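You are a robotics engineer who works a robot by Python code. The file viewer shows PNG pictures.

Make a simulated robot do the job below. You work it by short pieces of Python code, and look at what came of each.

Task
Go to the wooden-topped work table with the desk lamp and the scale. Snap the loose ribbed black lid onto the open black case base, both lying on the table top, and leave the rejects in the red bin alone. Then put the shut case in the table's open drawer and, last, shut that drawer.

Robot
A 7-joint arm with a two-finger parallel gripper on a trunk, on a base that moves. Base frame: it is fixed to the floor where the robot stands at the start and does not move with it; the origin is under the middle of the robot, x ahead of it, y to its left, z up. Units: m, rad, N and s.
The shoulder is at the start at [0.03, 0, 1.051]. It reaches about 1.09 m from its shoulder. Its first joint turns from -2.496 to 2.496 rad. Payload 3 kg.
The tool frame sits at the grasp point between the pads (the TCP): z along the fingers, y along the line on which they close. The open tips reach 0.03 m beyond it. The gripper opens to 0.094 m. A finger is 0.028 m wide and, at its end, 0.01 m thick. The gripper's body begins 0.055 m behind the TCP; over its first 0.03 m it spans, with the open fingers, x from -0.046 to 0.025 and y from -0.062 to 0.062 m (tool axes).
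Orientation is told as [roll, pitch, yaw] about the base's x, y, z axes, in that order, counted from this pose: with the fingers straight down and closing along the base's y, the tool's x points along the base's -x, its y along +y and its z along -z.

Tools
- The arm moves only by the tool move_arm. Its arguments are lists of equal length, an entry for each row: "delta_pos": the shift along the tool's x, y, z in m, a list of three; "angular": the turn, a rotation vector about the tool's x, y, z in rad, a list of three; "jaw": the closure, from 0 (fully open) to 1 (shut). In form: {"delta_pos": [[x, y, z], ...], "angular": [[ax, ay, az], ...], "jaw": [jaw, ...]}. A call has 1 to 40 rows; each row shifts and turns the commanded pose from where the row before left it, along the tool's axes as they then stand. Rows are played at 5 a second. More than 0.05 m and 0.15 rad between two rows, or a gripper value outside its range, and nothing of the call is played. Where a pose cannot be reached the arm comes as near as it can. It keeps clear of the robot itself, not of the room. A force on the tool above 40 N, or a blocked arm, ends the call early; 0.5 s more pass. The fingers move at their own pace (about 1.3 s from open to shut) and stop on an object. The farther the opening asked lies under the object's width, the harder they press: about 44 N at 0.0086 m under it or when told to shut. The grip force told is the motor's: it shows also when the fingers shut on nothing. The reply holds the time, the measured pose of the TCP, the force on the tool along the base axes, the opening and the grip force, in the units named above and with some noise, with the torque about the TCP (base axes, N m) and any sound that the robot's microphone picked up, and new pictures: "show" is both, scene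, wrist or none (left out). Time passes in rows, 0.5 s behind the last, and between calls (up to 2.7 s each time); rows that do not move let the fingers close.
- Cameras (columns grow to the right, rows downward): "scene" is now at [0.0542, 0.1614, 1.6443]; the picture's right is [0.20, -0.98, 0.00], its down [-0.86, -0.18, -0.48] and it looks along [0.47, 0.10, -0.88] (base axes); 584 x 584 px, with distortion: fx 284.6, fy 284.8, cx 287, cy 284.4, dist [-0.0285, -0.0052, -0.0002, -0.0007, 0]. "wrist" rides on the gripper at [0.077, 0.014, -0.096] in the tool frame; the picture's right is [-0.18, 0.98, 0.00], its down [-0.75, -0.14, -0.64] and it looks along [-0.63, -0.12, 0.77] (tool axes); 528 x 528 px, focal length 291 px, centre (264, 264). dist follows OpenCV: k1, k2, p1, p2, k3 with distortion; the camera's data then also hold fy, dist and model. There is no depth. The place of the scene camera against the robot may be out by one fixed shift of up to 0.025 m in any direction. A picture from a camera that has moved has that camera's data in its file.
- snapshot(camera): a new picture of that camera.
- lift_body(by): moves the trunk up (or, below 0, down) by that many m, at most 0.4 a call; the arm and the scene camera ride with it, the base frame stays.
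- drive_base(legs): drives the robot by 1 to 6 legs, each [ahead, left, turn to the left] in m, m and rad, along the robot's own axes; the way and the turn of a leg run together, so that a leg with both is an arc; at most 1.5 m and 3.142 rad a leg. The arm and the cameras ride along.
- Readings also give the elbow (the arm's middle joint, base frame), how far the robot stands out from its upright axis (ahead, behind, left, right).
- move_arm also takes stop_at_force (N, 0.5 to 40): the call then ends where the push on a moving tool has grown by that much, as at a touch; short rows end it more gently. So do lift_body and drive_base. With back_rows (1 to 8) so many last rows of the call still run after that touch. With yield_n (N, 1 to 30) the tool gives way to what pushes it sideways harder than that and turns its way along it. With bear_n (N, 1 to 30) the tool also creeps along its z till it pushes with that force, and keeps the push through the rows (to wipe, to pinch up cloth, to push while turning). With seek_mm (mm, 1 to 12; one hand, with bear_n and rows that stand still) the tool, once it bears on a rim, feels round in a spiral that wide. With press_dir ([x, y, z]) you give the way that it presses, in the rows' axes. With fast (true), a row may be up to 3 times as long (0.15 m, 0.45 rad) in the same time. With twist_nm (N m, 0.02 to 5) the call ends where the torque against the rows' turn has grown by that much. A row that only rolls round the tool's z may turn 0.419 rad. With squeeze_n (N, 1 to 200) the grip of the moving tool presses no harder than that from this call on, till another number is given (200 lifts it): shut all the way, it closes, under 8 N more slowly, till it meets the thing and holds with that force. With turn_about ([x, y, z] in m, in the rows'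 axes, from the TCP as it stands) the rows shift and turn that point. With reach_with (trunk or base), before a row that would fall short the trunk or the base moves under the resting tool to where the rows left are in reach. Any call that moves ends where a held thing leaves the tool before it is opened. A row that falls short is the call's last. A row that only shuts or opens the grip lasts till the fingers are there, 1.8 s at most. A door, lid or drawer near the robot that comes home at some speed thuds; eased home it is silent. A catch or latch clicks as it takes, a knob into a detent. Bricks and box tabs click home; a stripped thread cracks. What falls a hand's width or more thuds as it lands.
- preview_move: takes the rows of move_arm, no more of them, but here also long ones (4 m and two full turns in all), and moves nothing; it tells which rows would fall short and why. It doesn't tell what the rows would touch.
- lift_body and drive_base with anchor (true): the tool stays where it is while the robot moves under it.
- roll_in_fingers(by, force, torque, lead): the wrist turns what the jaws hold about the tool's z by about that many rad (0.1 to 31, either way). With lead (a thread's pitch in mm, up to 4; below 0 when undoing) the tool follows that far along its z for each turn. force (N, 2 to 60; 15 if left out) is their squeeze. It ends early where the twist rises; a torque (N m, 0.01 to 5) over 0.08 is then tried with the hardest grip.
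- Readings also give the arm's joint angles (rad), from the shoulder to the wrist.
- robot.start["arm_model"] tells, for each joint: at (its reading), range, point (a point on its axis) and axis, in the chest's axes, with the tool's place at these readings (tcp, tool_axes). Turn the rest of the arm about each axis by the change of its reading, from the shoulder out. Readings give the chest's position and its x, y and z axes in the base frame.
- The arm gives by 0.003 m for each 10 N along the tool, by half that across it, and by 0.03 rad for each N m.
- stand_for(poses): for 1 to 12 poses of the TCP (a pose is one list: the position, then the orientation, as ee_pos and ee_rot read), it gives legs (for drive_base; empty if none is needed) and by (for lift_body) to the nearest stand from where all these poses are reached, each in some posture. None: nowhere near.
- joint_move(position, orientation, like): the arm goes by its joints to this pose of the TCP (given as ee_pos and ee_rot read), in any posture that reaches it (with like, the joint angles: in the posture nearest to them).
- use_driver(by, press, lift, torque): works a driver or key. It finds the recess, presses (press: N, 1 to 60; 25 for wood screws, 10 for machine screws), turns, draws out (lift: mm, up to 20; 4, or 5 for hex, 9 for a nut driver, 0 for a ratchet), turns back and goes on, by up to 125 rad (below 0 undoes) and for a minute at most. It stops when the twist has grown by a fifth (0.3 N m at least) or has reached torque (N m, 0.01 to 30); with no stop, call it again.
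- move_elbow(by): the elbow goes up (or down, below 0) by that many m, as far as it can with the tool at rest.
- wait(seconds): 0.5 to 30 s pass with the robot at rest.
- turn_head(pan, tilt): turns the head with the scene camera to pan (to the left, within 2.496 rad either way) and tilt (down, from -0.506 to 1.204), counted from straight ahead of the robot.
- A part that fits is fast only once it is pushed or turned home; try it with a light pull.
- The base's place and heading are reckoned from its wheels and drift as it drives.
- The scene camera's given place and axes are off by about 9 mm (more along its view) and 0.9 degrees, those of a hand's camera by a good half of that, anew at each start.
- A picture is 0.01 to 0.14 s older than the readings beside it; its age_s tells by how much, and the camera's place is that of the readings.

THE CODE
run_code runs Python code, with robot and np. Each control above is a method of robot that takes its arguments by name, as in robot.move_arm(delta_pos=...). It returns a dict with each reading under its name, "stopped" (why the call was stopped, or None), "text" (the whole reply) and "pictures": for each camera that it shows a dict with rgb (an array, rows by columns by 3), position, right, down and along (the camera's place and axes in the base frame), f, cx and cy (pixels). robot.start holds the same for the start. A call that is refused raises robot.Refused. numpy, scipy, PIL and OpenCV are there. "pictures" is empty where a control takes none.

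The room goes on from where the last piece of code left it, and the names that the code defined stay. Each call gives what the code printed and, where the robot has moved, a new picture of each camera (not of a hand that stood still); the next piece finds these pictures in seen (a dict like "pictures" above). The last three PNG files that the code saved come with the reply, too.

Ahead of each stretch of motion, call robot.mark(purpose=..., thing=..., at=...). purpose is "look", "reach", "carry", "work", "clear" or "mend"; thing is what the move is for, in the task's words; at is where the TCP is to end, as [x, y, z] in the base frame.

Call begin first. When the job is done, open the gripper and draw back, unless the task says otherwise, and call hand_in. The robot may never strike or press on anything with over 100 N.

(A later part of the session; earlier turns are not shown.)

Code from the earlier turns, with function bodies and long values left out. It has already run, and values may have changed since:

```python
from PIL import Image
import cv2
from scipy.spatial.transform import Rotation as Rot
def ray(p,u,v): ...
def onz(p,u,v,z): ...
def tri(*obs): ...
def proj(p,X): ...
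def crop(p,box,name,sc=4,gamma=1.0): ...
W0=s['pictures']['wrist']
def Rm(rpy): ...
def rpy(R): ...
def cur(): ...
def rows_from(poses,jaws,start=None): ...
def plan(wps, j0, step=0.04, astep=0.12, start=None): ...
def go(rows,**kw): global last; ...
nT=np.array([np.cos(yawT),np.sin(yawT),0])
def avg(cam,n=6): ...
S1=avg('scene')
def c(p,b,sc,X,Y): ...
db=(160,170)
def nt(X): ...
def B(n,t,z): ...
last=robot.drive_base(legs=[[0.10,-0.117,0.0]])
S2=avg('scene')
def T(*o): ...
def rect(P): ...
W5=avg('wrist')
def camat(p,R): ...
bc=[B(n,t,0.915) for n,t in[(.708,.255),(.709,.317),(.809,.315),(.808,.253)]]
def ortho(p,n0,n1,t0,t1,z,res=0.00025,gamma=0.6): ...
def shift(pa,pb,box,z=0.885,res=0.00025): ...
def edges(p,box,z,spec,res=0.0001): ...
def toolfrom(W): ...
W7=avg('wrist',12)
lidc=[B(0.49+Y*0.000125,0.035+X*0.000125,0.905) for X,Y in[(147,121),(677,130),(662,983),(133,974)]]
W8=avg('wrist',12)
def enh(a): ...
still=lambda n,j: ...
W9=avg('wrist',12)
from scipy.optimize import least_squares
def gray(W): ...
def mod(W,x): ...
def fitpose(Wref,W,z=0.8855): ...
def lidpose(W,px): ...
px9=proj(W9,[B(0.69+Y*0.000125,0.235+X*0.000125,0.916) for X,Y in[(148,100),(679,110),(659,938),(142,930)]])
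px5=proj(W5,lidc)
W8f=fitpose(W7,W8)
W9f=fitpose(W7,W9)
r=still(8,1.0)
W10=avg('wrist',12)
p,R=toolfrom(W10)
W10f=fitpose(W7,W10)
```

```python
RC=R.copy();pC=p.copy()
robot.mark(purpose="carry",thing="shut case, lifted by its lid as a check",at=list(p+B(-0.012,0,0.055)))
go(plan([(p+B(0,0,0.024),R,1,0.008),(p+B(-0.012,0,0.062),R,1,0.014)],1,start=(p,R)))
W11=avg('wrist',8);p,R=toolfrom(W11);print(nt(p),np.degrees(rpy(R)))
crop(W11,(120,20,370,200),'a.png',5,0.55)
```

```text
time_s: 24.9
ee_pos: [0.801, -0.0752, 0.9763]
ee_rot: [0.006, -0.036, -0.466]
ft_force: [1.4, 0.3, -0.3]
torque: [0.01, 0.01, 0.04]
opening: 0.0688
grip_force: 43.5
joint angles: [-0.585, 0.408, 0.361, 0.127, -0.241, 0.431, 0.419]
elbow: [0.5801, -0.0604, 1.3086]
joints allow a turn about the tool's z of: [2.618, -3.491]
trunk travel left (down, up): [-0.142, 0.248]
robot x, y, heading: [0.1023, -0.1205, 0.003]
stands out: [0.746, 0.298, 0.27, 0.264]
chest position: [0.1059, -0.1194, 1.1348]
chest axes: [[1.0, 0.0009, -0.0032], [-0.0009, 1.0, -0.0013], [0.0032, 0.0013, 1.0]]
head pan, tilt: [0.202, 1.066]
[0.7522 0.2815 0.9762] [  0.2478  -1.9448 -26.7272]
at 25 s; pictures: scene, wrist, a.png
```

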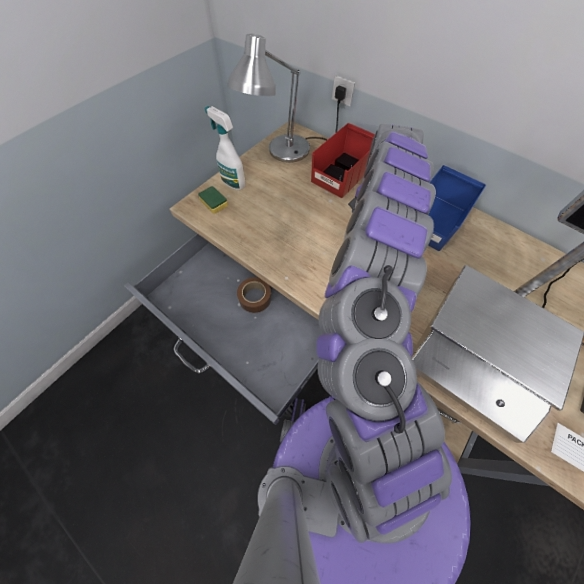

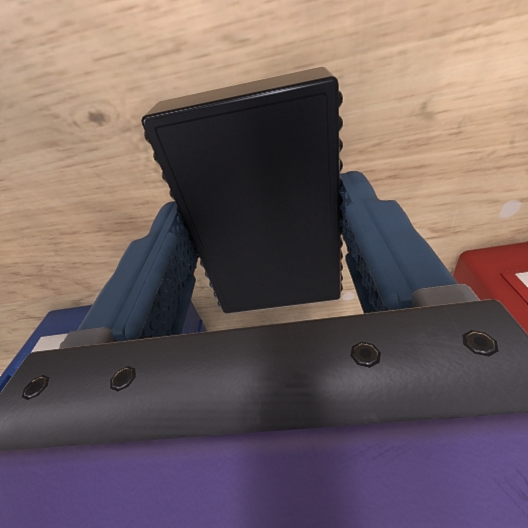

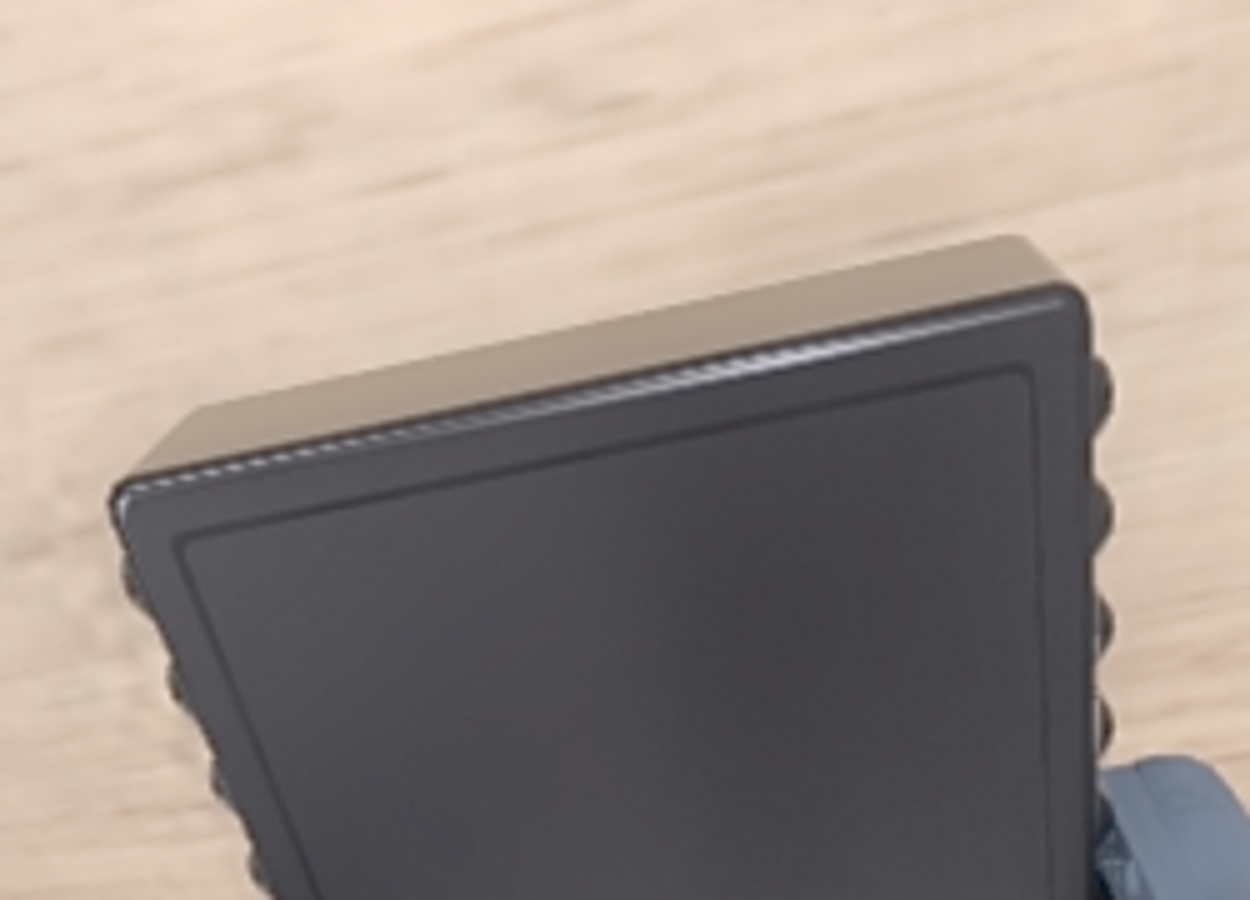

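```python
crop(S2,(110,220,350,430),'a.png',5,0.7)
T((S2,240.5,370),c(S1,db,4,521,681),(W0,157.5,155))
T((S2,253.5,292),c(S1,db,4,535,412),(W0,218.5,279.5))
for z in(0.755,0.765,0.775):print(z,[nt(onz(W0,*a,z)) for a in[(302.5,149),(206,121),(256,100)]],[nt(onz(*c(S1,db,4,*a),z)) for a in[(270,594),(384,689),(288,676)]])
yD=np.radians(-26.5)
def Rt(tilt,yaw=yD): return Rm([0,-np.radians(tilt),yaw])
wp=[(B(0.55,0.30,1.0),RC),(B(0.30,0.33,0.98),RC),(B(0.29,0.33,0.76),RC),(B(0.28,0.34,0.92),RC),(B(0.04,0.473,0.90),Rt(20)),(B(0.03,0.473,0.78),Rt(25)),(B(0.2,0.473,0.78),Rt(35)),(B(0.39,0.473,0.78),Rt(45))]
print(robot.preview_move(**rows_from(wp,[1]*len(wp)))['text'])
```

```text
[0.2015 0.3337 0.7514] [0.0137, 0.0108, 0.0072]
[0.412  0.4679 0.7682] [0.0008, 0.0013, 0.0016]
0.755 [array([0.1396, 0.5404, 0.755 ]), array([0.1392, 0.4025, 0.755 ]), array([0.0971, 0.4612, 0.755 ])] [array([0.1423, 0.5419, 0.755 ]), array([0.1386, 0.4129, 0.755 ]), array([0.0993, 0.4814, 0.755 ])]
0.765 [array([0.1367, 0.5383, 0.765 ]), array([0.1363, 0.4036, 0.765 ]), array([0.0953, 0.461 , 0.765 ])] [array([0.1405, 0.5376, 0.765 ]), array([0.1369, 0.4102, 0.765 ]), array([0.098 , 0.4778, 0.765 ])]
0.775 [array([0.1339, 0.5362, 0.775 ]), array([0.1335, 0.4048, 0.775 ]), array([0.0934, 0.4607, 0.775 ])] [array([0.1387, 0.5334, 0.775 ]), array([0.1351, 0.4074, 0.775 ]), array([0.0967, 0.4743, 0.775 ])]
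every row is in reach
at 25 s; pictures: scene, wrist, a.png
```

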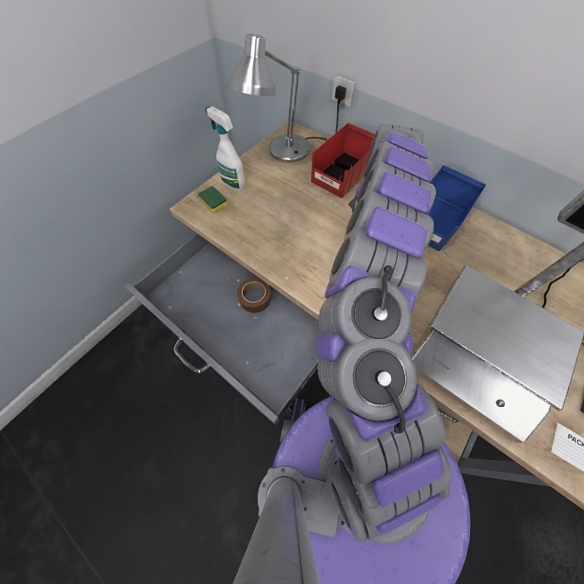

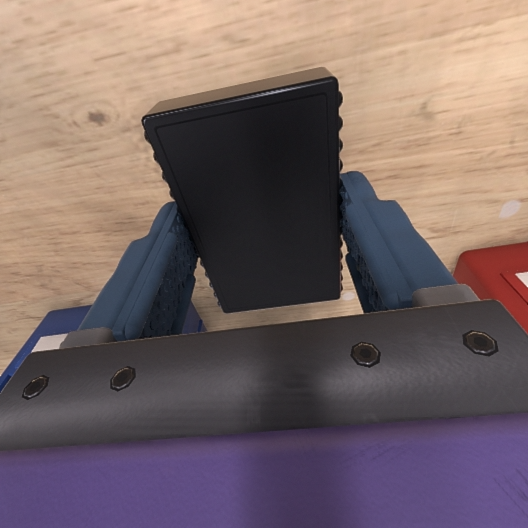

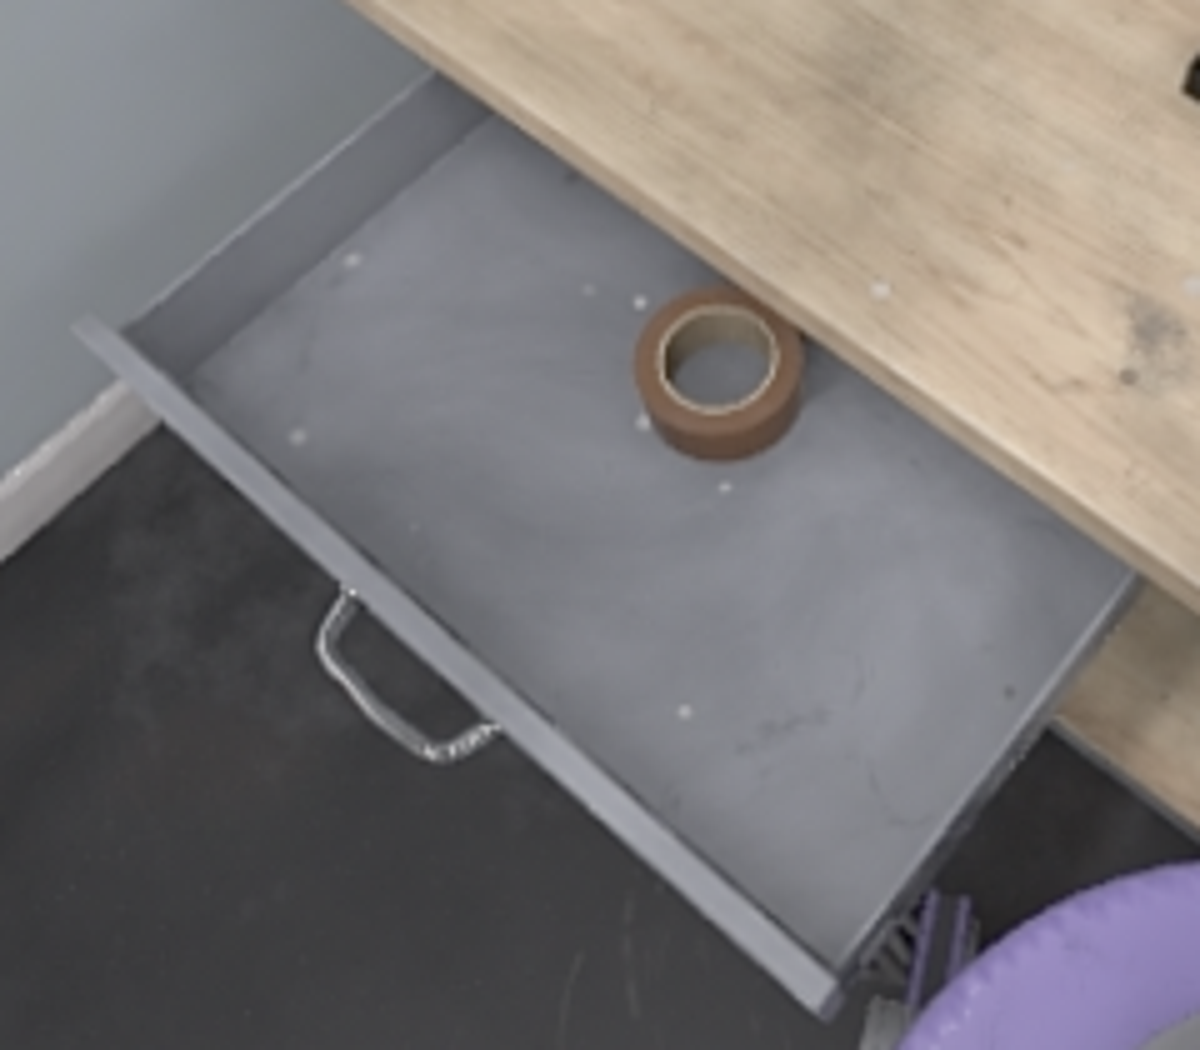

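```python
robot.mark(purpose="carry",thing="shut case to the open drawer",at=list(B(0.295,0.32,0.762)))
go(plan([(B(0.57,0.295,0.985),RC,1,0.032)],1,start=(p,R)))
W12=avg('wrist',4);p,R=toolfrom(W12);print(nt(p),np.degrees(rpy(R)))
print(proj(W12,[B(0.708,0.255,0.886),B(0.708,0.317,0.886)]+bc))
```

```text
time_s: 26.7
ee_pos: [0.6449, 0.0187, 0.9846]
ee_rot: [0.005, -0.034, -0.466]
ft_force: [0.8, -0.3, -0.4]
torque: [0.0, 0.0, 0.0]
opening: 0.0688
grip_force: 43.3
joint angles: [-0.548, 0.244, 0.318, 0.394, -0.675, 0.269, 1.045]
elbow: [0.5072, -0.0603, 1.3906]
joints allow a turn about the tool's z of: [2.443, -4.014]
trunk travel left (down, up): [-0.142, 0.248]
robot x, y, heading: [0.1022, -0.1205, 0.003]
stands out: [0.603, 0.298, 0.27, 0.264]
chest position: [0.1051, -0.1195, 1.1337]
chest axes: [[1.0, 0.0008, -0.0025], [-0.0008, 1.0, -0.0015], [0.0025, 0.0015, 1.0]]
head pan, tilt: [0.202, 1.066]
[0.5721 0.2978 0.9852] [  0.2629  -1.8988 -26.7289]
[[245.83   302.1951]
 [307.4881 293.3985]
 [244.7756 326.0206]
 [311.5652 317.857 ]
 [317.6972 371.8417]
 [263.8284 377.3064]]
at 27 s; pictures: scene, wrist
```

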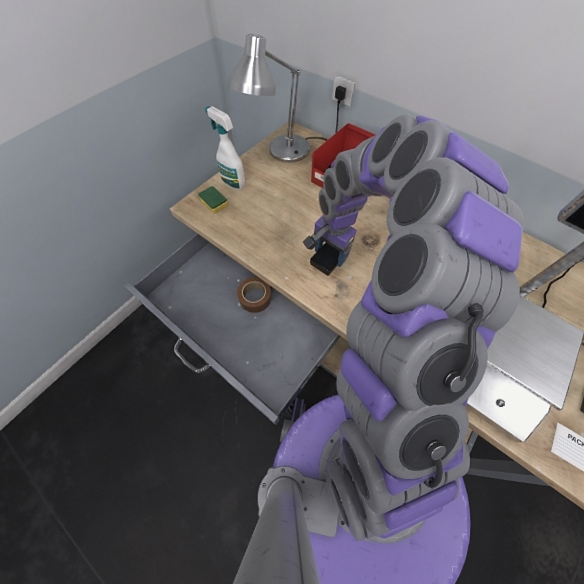

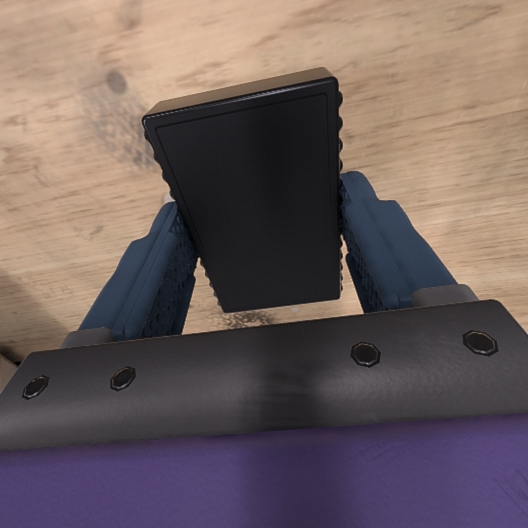

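```python
robot.mark(purpose="carry",thing="shut case to the open drawer",at=list(B(0.295,0.32,0.762)))
go(plan([(B(0.37,0.314,0.982),RC,1,0.035),(B(0.32,0.319,0.96),RC,1,0.03),(B(0.298,0.32,0.91),RC,1,0.03),(B(0.295,0.32,0.82),RC,1,0.025),(B(0.295,0.32,0.795),RC,1,0.013)],1,start=(p,R)))
W13=avg('wrist',6);p,R=toolfrom(W13);print(nt(p),np.degrees(rpy(R)))
T(c(S2,(110,220),5,685,712),c(S1,db,4,521,681),(W0,157.5,155))
```

```text
time_s: 30.4
ee_pos: [0.4025, 0.1585, 0.7921]
ee_rot: [0.005, -0.043, -0.466]
ft_force: [-0.5, -0.2, 0.1]
torque: [0.0, -0.01, 0.02]
opening: 0.0688
grip_force: 44.1
joint angles: [-0.794, 0.349, -0.082, 0.546, -0.34, -0.04, 1.744]
elbow: [0.3882, 0.1867, 1.2542]
joints allow a turn about the tool's z of: [3.665, -6.283]
trunk travel left (down, up): [-0.142, 0.248]
robot x, y, heading: [0.1023, -0.1205, 0.003]
stands out: [0.365, 0.299, 0.386, 0.264]
chest position: [0.1029, -0.1165, 1.1349]
chest axes: [[1.0, 0.0009, -0.0017], [-0.0009, 1.0, -0.003], [0.0017, 0.003, 1.0]]
head pan, tilt: [0.202, 1.066]
[0.2921 0.3178 0.7923] [  0.1321  -2.4457 -26.789 ]
[0.2183 0.335  0.7262] [0.0026, 0.0003, 0.0029]
at 30 s; pictures: scene, wrist
```

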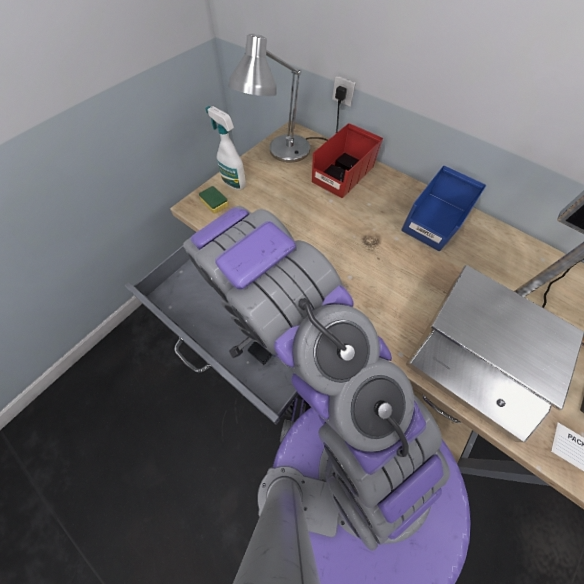

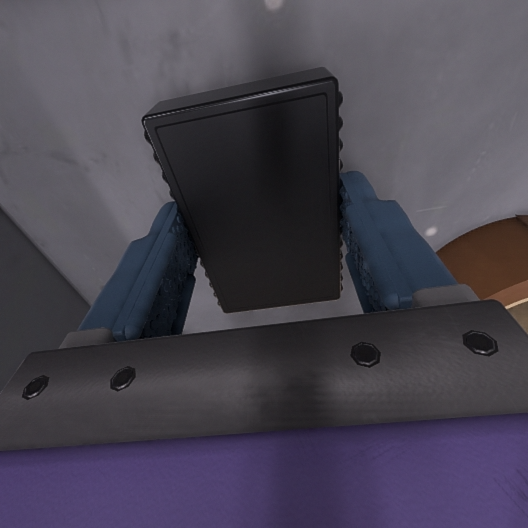

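```python
robot.mark(purpose="carry",thing="shut case, set down in the drawer",at=list(B(0.292,0.318,0.762)))
go(plan([(p+B(0,0,-0.018),RC,1,0.005),(p+B(0,0,-0.05),RC,1,0.003)],1,start=(p,R)),stop_at_force=4)
W14=avg('wrist',6);p,R=toolfrom(W14);print(nt(p),np.degrees(rpy(R)))
```

```text
time_s: 32.0
ee_pos: [0.4038, 0.1592, 0.7738]
ee_rot: [0.002, -0.032, -0.468]
ft_force: [0.0, -0.1, -0.9]
torque: [-0.01, -0.02, 0.01]
opening: 0.0688
grip_force: 43.7
joint angles: [-0.784, 0.368, -0.084, 0.538, -0.337, -0.045, 1.733]
elbow: [0.3957, 0.1878, 1.2349]
joints allow a turn about the tool's z of: [3.665, -6.283]
trunk travel left (down, up): [-0.143, 0.247]
robot x, y, heading: [0.1023, -0.1205, 0.003]
stands out: [0.371, 0.299, 0.387, 0.264]
chest position: [0.1029, -0.1164, 1.1349]
chest axes: [[1.0, 0.0009, -0.0017], [-0.0009, 1.0, -0.0031], [0.0017, 0.0031, 1.0]]
head pan, tilt: [0.202, 1.066]
stopped in row 6: the force on the tool changed by as much as was asked; the commanded pose now lies on the row's line, as far along as the tool got
[0.2935 0.3178 0.7747] [  0.0946  -1.8203 -26.6176]
at 32 s; pictures: scene, wrist
```

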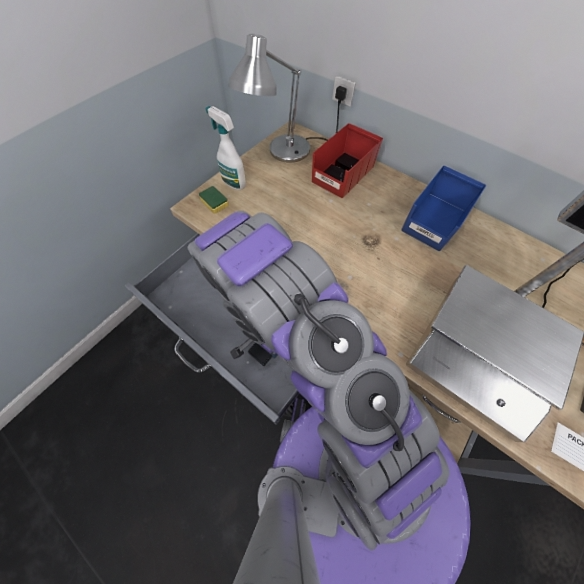

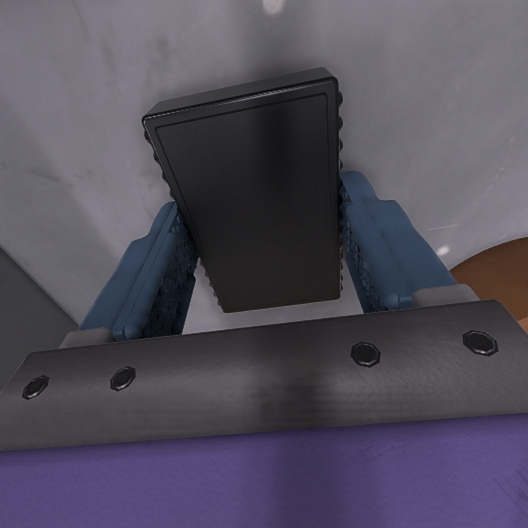

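```python
def spot(W,u,v,r=9):
    a=W['rgb'].astype(float).mean(2)[v-r:v+r+1,u-r:u+r+1];w=np.clip(a-(a.max()+np.percentile(a,60))/2,0,None)
    yy,xx=np.mgrid[v-r:v+r+1,u-r:u+r+1];return (W,(w*xx).sum()/w.sum()+.5,(w*yy).sum()/w.sum()+.5)
T(spot(W13,431,231),spot(W14,443,250))
T((W14,273.5,3),spot(W0,157,154,5))
T(spot(W14,443,250),spot(S2,255,317,3),spot(S1,295,298,3))
print('case bottom',p[2]-(0.9269-0.8855))
```

```text
[0.3352 0.4153 0.7415] [0.0006, 0.0006]
[0.213  0.3373 0.7332] [0.002, 0.002]
[0.3515 0.4184 0.7268] [0.0058, 0.0026, 0.0037]
case bottom 0.7332967459357048
at 32 s; pictures: none, as the robot has not moved
```

```python
Sx=seen['scene'];crop(Sx,(400,375,480,440),'a.png',12,0.6)
print([nt(onz(Sx,*a,0.765)) for a in[(425,401),(437,414),(452,422)]],[nt(onz(*c(S2,(110,220),5,*a),0.765)) for a in[(323,645),(372,708),(437,757),(350,592),(497,727)]])
way=[(B(0.293,0.318,0.83),RC,0.08,0.02),(B(0.28,0.33,0.88),Rt(5),0.08,0.03),(B(0.23,0.365,0.91),Rt(12),0.2,0.035),(B(0.10,0.44,0.91),Rt(27),0.5,0.035),(B(0.045,0.468,0.87),Rt(34),0.65,0.03),(B(0.038,0.472,0.78),Rt(35),0.65,0.02)]
r=plan(way,0.08,start=(p,R));print(len(r['jaw']))
r2=plan(way+[(B(0.41,0.469,0.775),Rt(35),0.65,0.05),(B(0.3,0.46,0.85),Rt(35),0,0.05)],0.08,start=(p,R))
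print(robot.preview_move(**r2)['text'])
```

```text
[array([ 0.4461, -0.1561,  0.765 ]), array([ 0.4347, -0.1994,  0.765 ]), array([ 0.441, -0.243,  0.765])] [array([0.1076, 0.5348, 0.765 ]), array([0.0995, 0.4808, 0.765 ]), array([0.1035, 0.4274, 0.765 ]), array([0.1418, 0.5472, 0.765 ]), array([0.1389, 0.4114, 0.765 ])]
20
every row is in reach
at 32 s; pictures: scene, wrist, a.png
```

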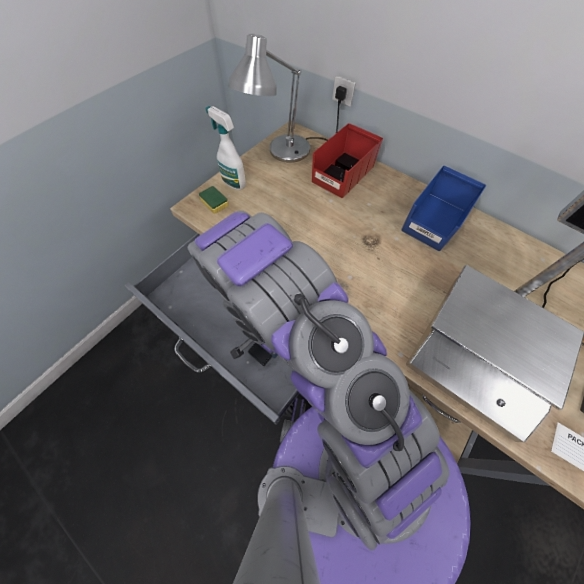

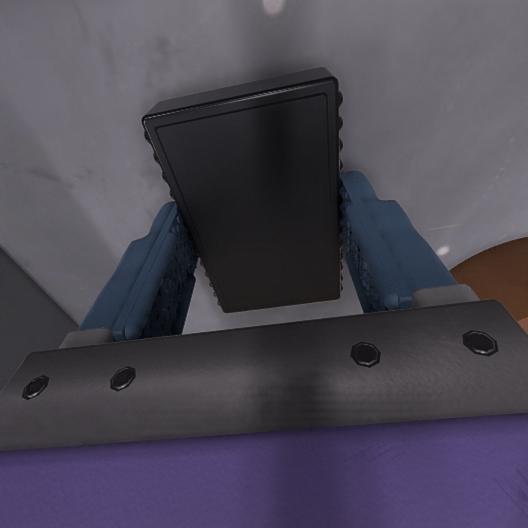

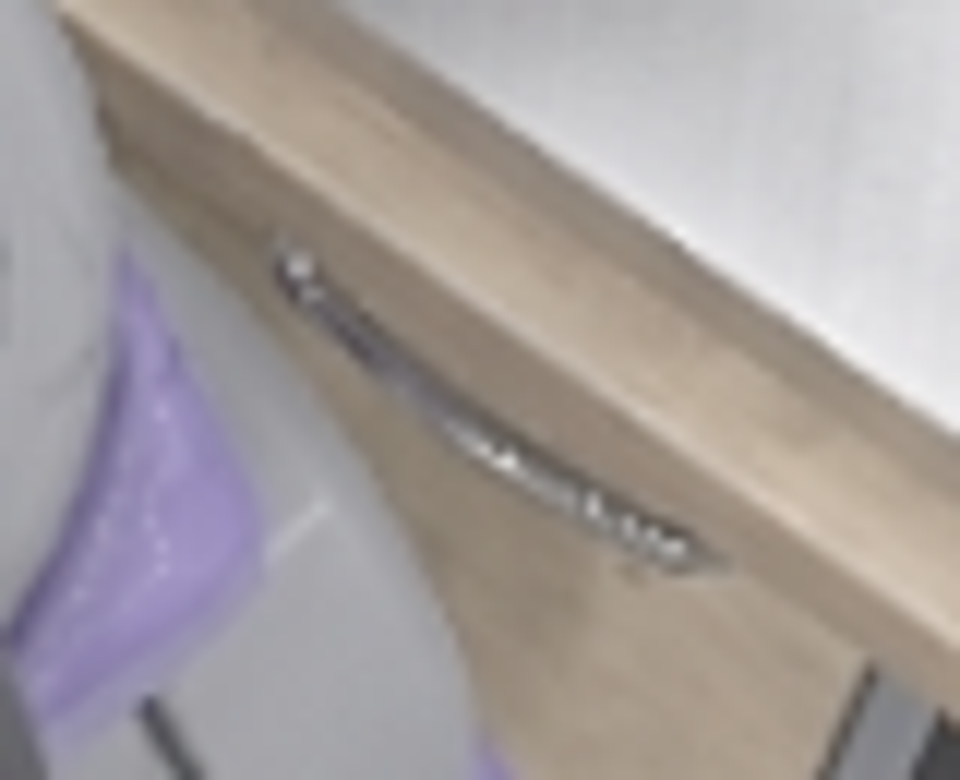

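```python
way=[(B(0.293,0.318,0.83),RC,0.08,0.02),(B(0.28,0.33,0.88),Rt(7),0.08,0.03),(B(0.23,0.365,0.91),Rt(16),0.2,0.035)]
way2=[(B(0.10,0.44,0.91),Rt(35),0.5,0.035),(B(0.045,0.468,0.87),Rt(44),0.65,0.03),(B(0.04,0.472,0.78),Rt(45),0.65,0.02)]
r2=plan(way+way2+[(B(0.43,0.469,0.775),Rt(45),0.65,0.05),(B(0.3,0.46,0.85),Rt(45),0,0.05)],0.08,start=(p,R))
pv=robot.preview_move(**r2)['text'];print(pv)
robot.mark(purpose="clear",thing="shut case in the drawer",at=list(way[-1][0]))
go(plan([(p,R,0.08)]+way,0.08,start=(p,R)))
W15=avg('wrist',6);p,R=toolfrom(W15);print(nt(p),np.degrees(rpy(R)))
crop(W15,(100,120,300,320),'a.png',5,0.55)
```

```text
every row is in reach
time_s: 34.9
ee_pos: [0.367, 0.2285, 0.9107]
ee_rot: [0.002, -0.282, -0.457]
ft_force: [0.3, 0.1, -0.2]
torque: [0.02, -0.02, 0.01]
opening: 0.0756
grip_force: 0.0
joint angles: [-1.086, 0.253, -0.175, 0.539, -0.112, 0.084, 1.89]
elbow: [0.2434, 0.231, 1.3536]
joints allow a turn about the tool's z of: [1.92, -5.585]
trunk travel left (down, up): [-0.143, 0.247]
robot x, y, heading: [0.1023, -0.1205, 0.005]
stands out: [0.305, 0.3, 0.433, 0.264]
chest position: [0.1039, -0.1154, 1.1365]
chest axes: [[1.0, 0.0009, -0.0011], [-0.0009, 1.0, -0.0035], [0.0011, 0.0035, 1.0]]
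head pan, tilt: [0.202, 1.066]
[0.2292 0.3642 0.9096] [  0.0753 -16.1629 -26.1921]
at 35 s; pictures: scene, wrist, a.png
```

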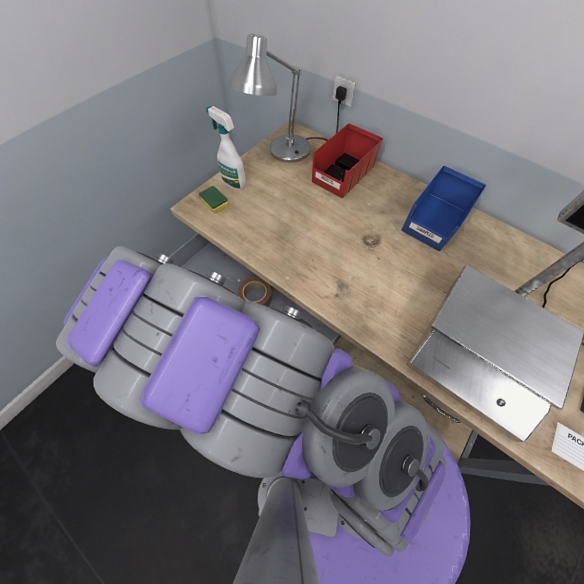

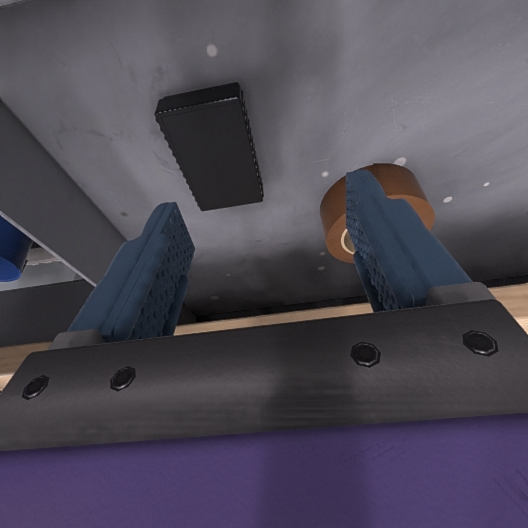

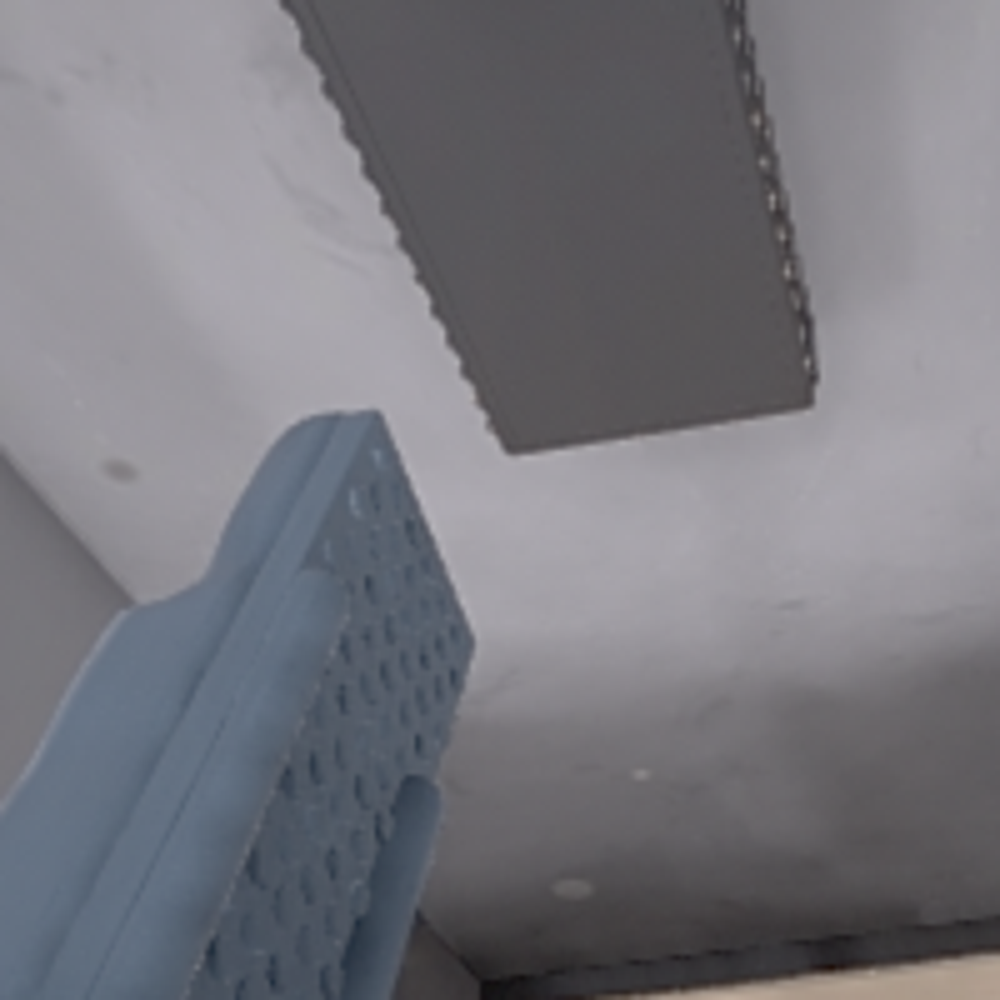

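```python
crop(W15,(140,70,280,220),'b.png',7,0.5)
way2=[(B(0.10,0.44,0.91),Rt(35),0.5,0.035),(B(0.045,0.468,0.87),Rt(44),0.65,0.03),(B(0.04,0.472,0.785),Rt(45),0.65,0.02)]
r=plan(way2,0.2,start=(p,R));pv=robot.preview_move(**r)['text'];print(pv)
if pv.startswith('every'):
    robot.mark(purpose="reach",thing="drawer handle",at=list(way2[-1][0]))
    go(r)
    W16=avg('wrist',6);p,R=toolfrom(W16);print(nt(p),np.degrees(rpy(R)))
    crop(W16,(100,80,430,330),'a.png',4,0.7)
```

```text
every row is in reach
time_s: 38.7
ee_pos: [0.2452, 0.409, 0.7868]
ee_rot: [0.001, -0.789, -0.465]
ft_force: [0.0, 0.6, -0.1]
torque: [0.01, 0.01, 0.03]
opening: 0.0335
grip_force: 0.2
joint angles: [-1.072, 0.564, -0.412, 0.145, -0.6, 0.52, 2.602]
elbow: [0.1281, 0.3324, 1.1272]
joints allow a turn about the tool's z of: [0.349, -5.585]
trunk travel left (down, up): [-0.143, 0.247]
robot x, y, heading: [0.1023, -0.1205, 0.003]
stands out: [0.297, 0.3, 0.659, 0.264]
chest position: [0.1035, -0.115, 1.135]
chest axes: [[1.0, 0.0009, -0.0005], [-0.0009, 1.0, -0.0048], [0.0005, 0.0048, 1.0]]
head pan, tilt: [0.202, 1.066]
[0.0412 0.4738 0.7871] [ -0.02   -45.2561 -26.7079]
at 39 s; pictures: scene, wrist, b.png, a.png
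```

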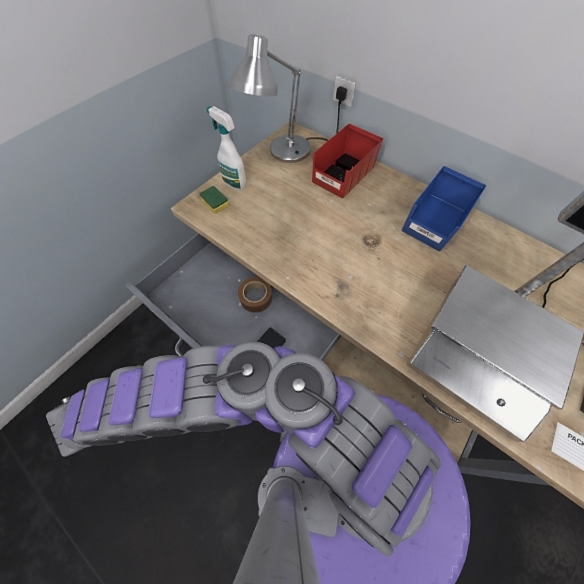

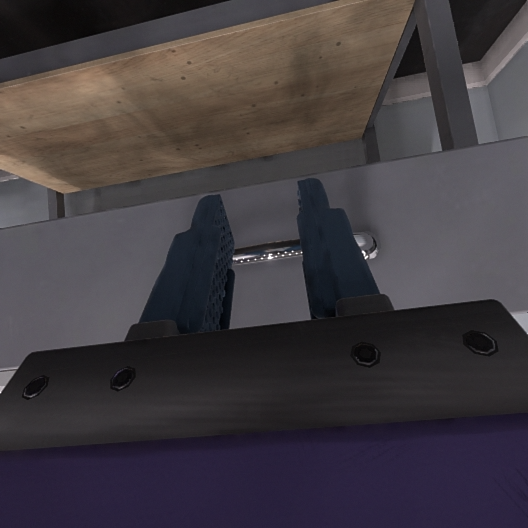

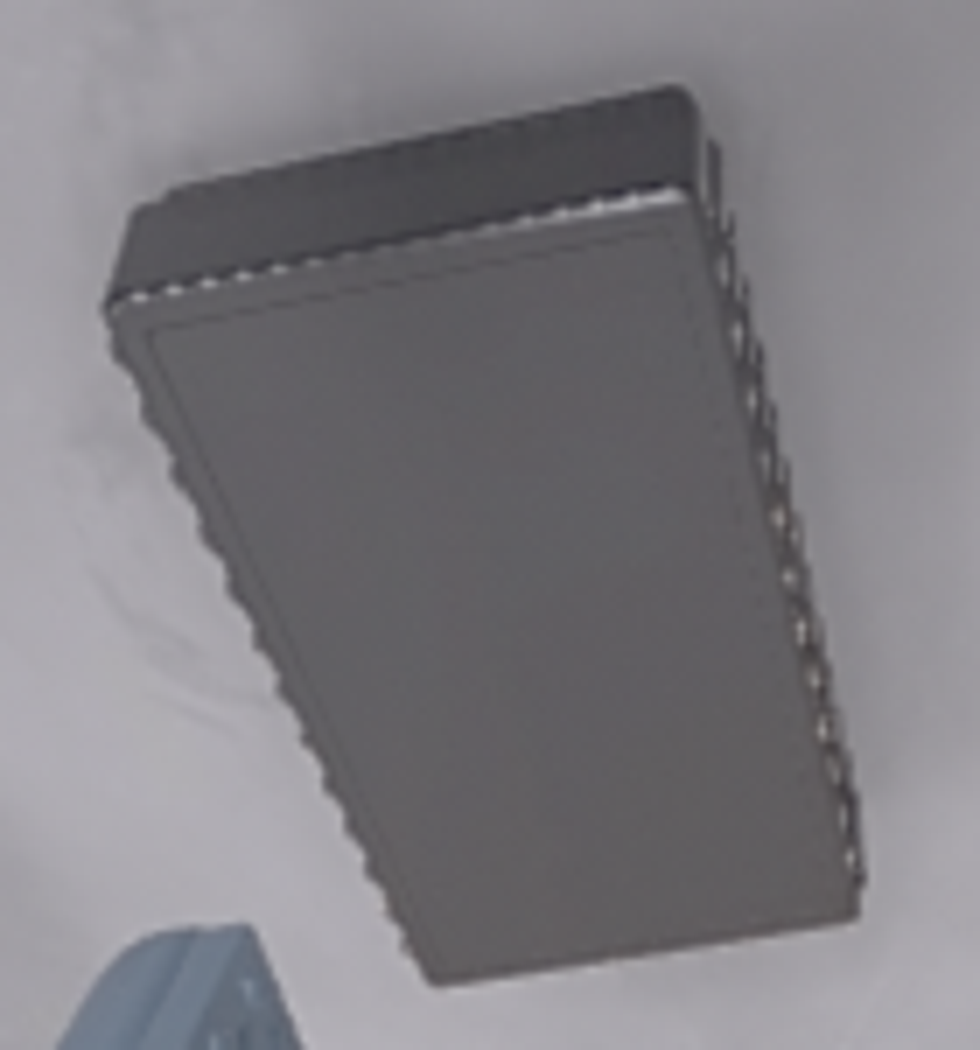

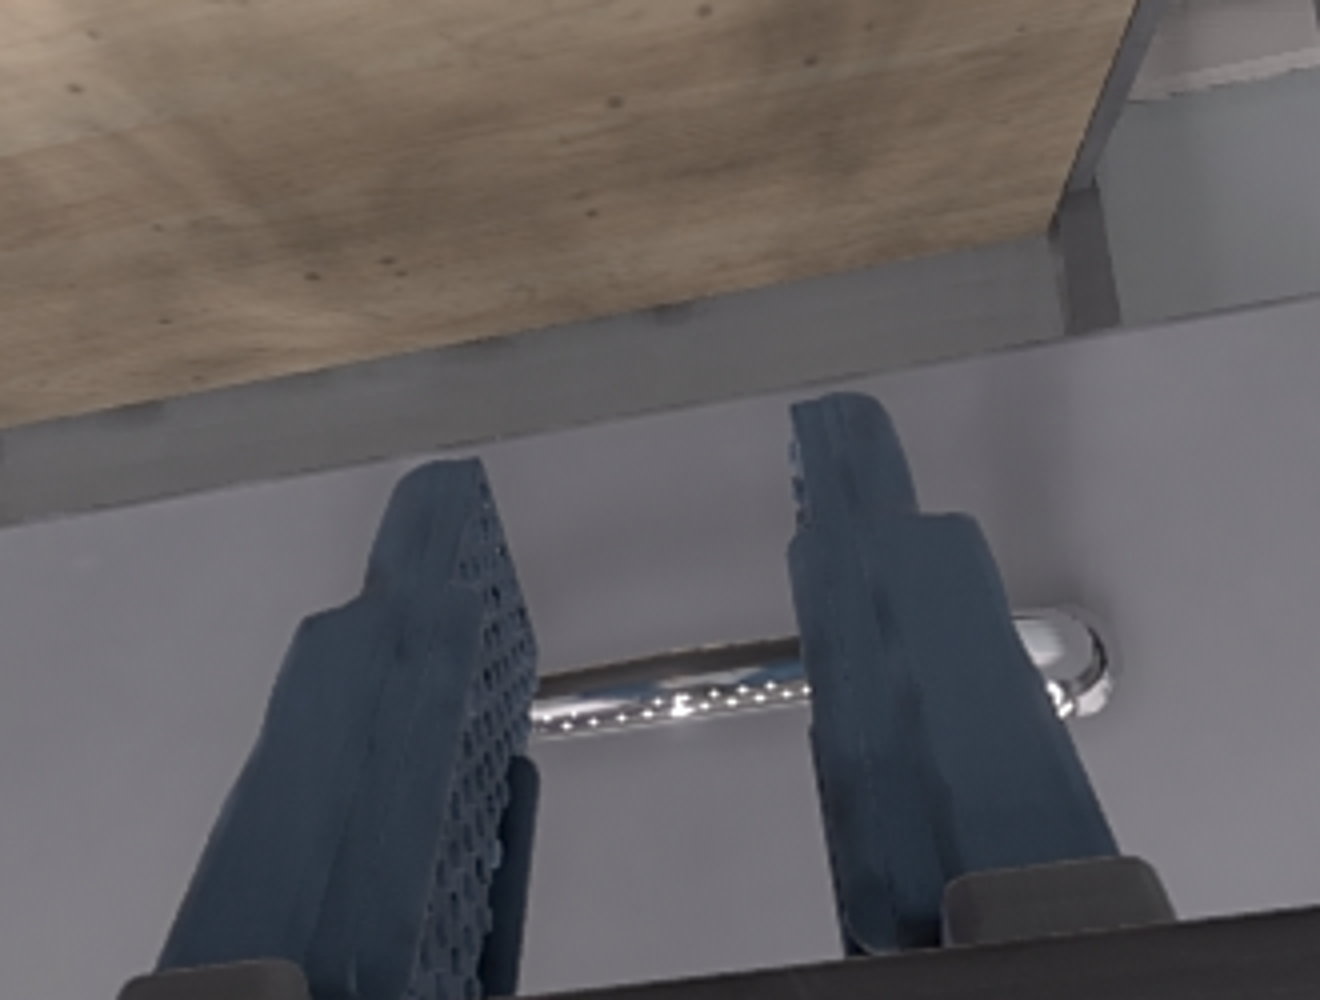

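```python
w16=(100,80)
T(c(W16,w16,4,1062,660),(W0,302.5,149))
def onn(W,u,v,n):
    o,d=ray(W,u,v);return nt(o+d*(n-o@nT)/(d@nT))
for n in(0.085,0.095,0.105):print(onn(*c(W16,w16,4,670,688),n),onn(*c(W16,w16,4,670,655),n),onn(*c(W16,w16,4,670,722),n))
off=np.array([0.0066,0.0028,-0.004])
print('tip front corner',nt(p+R@(off+[-0.014,0,0.03])),'body corner',nt(p+R@(off+[-0.046,0,-0.055])))
print('front face',[onn(W16,*a,0.134) for a in[(0,229),(527,137),(0,369),(527,311)]])
P=[onz(W16,*a,0.724) for a in[(0,229),(527,137)]];print(np.degrees(np.arctan2(*(P[1]-P[0])[1::-1]))-90)
P=[onz(W15,*a,0.733) for a in[(0,98),(127,240)]];print(np.degrees(np.arctan2(*(P[1]-P[0])[1::-1])))
print([onn(W0,*a,0.428) for a in[(0,280),(254,325)]])
```

```text
[0.1331 0.5366 0.7772] [0.0009, 0.0009]
[0.085  0.4725 0.7781] [0.085  0.4732 0.7733] [0.085  0.4719 0.783 ]
[0.095  0.4714 0.7768] [0.095  0.4721 0.7717] [0.095  0.4707 0.782 ]
[0.105  0.4703 0.7755] [0.105  0.471  0.7701] [0.105  0.4695 0.7809]
tip front corner [0.0649 0.4763 0.7741] body corner [0.0271 0.4768 0.8566]
front face [array([0.134 , 0.2382, 0.7168]), array([0.134 , 0.6541, 0.7201]), array([0.134 , 0.2314, 0.8353]), array([0.134 , 0.6315, 0.8358])]
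-27.208647525399762
-26.952429973058898
[array([0.428 , 0.1343, 0.8463]), array([0.428 , 0.544 , 0.8475])]
at 39 s; pictures: none, as the robot has not moved
```

```python
robot.mark(purpose="work",thing="push the drawer shut",at=list(B(0.41,0.466,0.777)))
RP=Rt(45,np.radians(-26.8))
go(plan([(B(0.06,0.471,0.777),RP,0.65,0.012),(B(0.09,0.4705,0.777),RP,0.65,0.0075),(B(0.12,0.47,0.777),RP,0.65,0.015),(B(0.33,0.467,0.777),RP,0.65,0.02),(B(0.36,0.4667,0.777),RP,0.65,0.011)],0.65,start=(p,R)))
W17=avg('wrist',6);p,R=toolfrom(W17);print(nt(p),np.degrees(rpy(R)))
```

```text
time_s: 43.8
ee_pos: [0.5281, 0.2647, 0.7718]
ee_rot: [-0.003, -0.772, -0.458]
ft_force: [-1.4, 3.3, -8.0]
torque: [-0.12, 0.16, 0.09]
opening: 0.0337
grip_force: 1.5
joint angles: [-0.7, 0.48, -0.358, 0.323, -0.904, 0.291, 2.634]
elbow: [0.3294, 0.2729, 1.1568]
joints allow a turn about the tool's z of: [0.349, -5.585]
trunk travel left (down, up): [-0.143, 0.247]
robot x, y, heading: [0.1023, -0.1205, 0.003]
stands out: [0.465, 0.3, 0.519, 0.264]
chest position: [0.1047, -0.1134, 1.1362]
chest axes: [[1.0, 0.0009, -0.0022], [-0.0009, 1.0, -0.0056], [0.0022, 0.0056, 1.0]]
head pan, tilt: [0.202, 1.066]
[0.3574 0.4669 0.7712] [ -0.5057 -44.1662 -26.0313]
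at 44 s; pictures: scene, wrist
```

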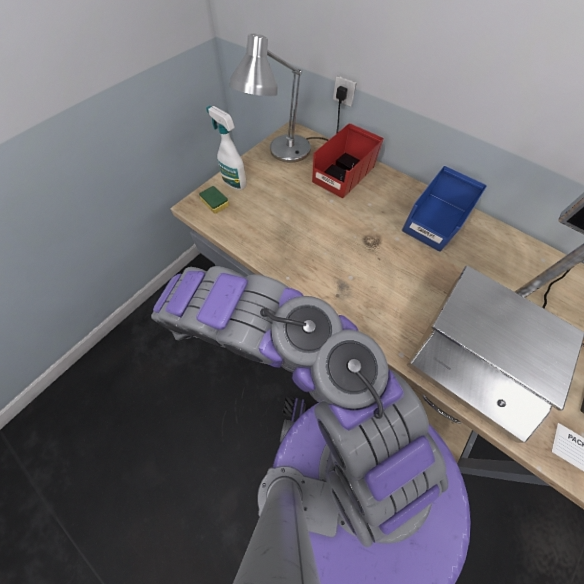

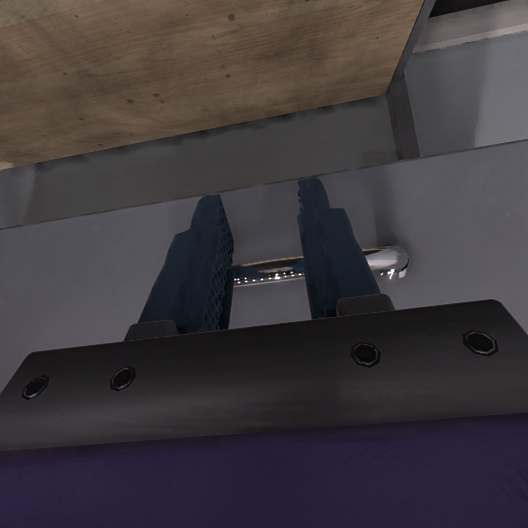

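```python
robot.mark(purpose="work",thing="ease the drawer home",at=list(B(0.41,0.466,0.774)))
go(plan([(p+B(0.075,-0.001,0.003),R,0.65,0.004)],0.65,start=(p,R)),stop_at_force=14)
W18=avg('wrist',6);p,R=toolfrom(W18);print(nt(p),np.degrees(rpy(R)),nt(np.array(last['ft_force'])))
```

```text
time_s: 48.3
ee_pos: [0.5859, 0.2334, 0.7761]
ee_rot: [0.006, -0.774, -0.466]
ft_force: [-3.9, 2.8, -1.9]
torque: [-0.02, 0.05, 0.1]
opening: 0.0332
grip_force: 0.1
joint angles: [-0.625, 0.478, -0.318, 0.326, -1.04, 0.274, 2.62]
elbow: [0.3789, 0.2476, 1.1578]
joints allow a turn about the tool's z of: [0.524, -5.585]
trunk travel left (down, up): [-0.143, 0.247]
robot x, y, heading: [0.1023, -0.1205, 0.003]
stands out: [0.523, 0.3, 0.489, 0.264]
chest position: [0.1052, -0.1166, 1.1349]
chest axes: [[1.0, 0.0006, -0.0018], [-0.0007, 1.0, -0.0045], [0.0018, 0.0045, 1.0]]
head pan, tilt: [0.202, 1.066]
heard: click
stopped in row 19: the force on the tool changed by as much as was asked; the commanded pose now lies on the row's line, as far along as the tool got
[0.4247 0.4666 0.7757] [  0.1905 -44.3973 -26.6246] [-4.7327  0.807  -1.9   ]
at 48 s; pictures: scene, wrist
```

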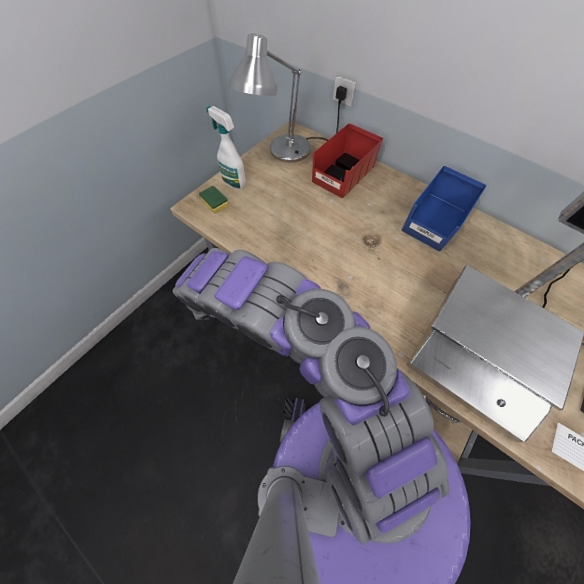

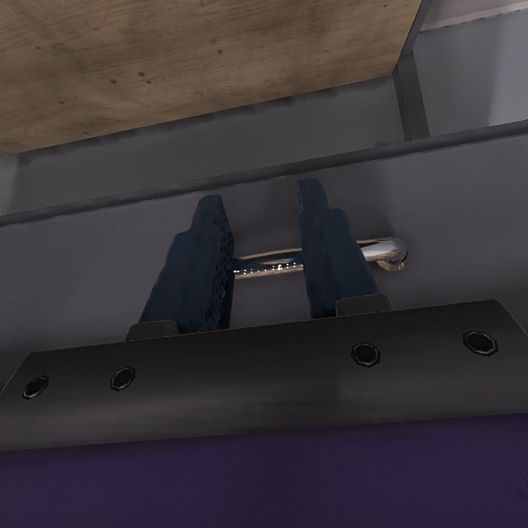

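```python
e=B(0.22,0.455,0.81)
robot.mark(purpose="clear",thing="shut drawer",at=list(e))
go(plan([(p+B(-0.05,0,0),R,0.6,0.017),(e,R,0.0,0.028)],0.65,start=(p,R)))
W19=avg('wrist',6);S19=avg('scene',4);p,R=toolfrom(W19);print(nt(p))
crop(W19,(0,60,528,360),'a.png',3,0.55)
Image.fromarray(np.hstack([S2['rgb'][20:300,160:500],S19['rgb'][20:300,160:500]]).astype(np.uint8)).resize((1360,560),Image.BICUBIC).save('b.png')
```

```text
time_s: 50.5
ee_pos: [0.3979, 0.3147, 0.8098]
ee_rot: [0.001, -0.78, -0.468]
ft_force: [0.1, -1.1, -0.4]
torque: [-0.02, 0.0, -0.01]
opening: 0.094
grip_force: 0.1
joint angles: [-0.988, 0.447, -0.363, 0.332, -0.604, 0.325, 2.623]
elbow: [0.2086, 0.3088, 1.1906]
joints allow a turn about the tool's z of: [0.349, -5.585]
trunk travel left (down, up): [-0.143, 0.247]
robot x, y, heading: [0.1023, -0.1205, 0.003]
stands out: [0.348, 0.3, 0.571, 0.264]
chest position: [0.1041, -0.116, 1.1353]
chest axes: [[1.0, 0.0007, -0.0011], [-0.0007, 1.0, -0.0044], [0.0011, 0.0044, 1.0]]
head pan, tilt: [0.202, 1.066]
[0.2194 0.4558 0.8099]
at 50 s; pictures: scene, wrist, a.png, b.png
```

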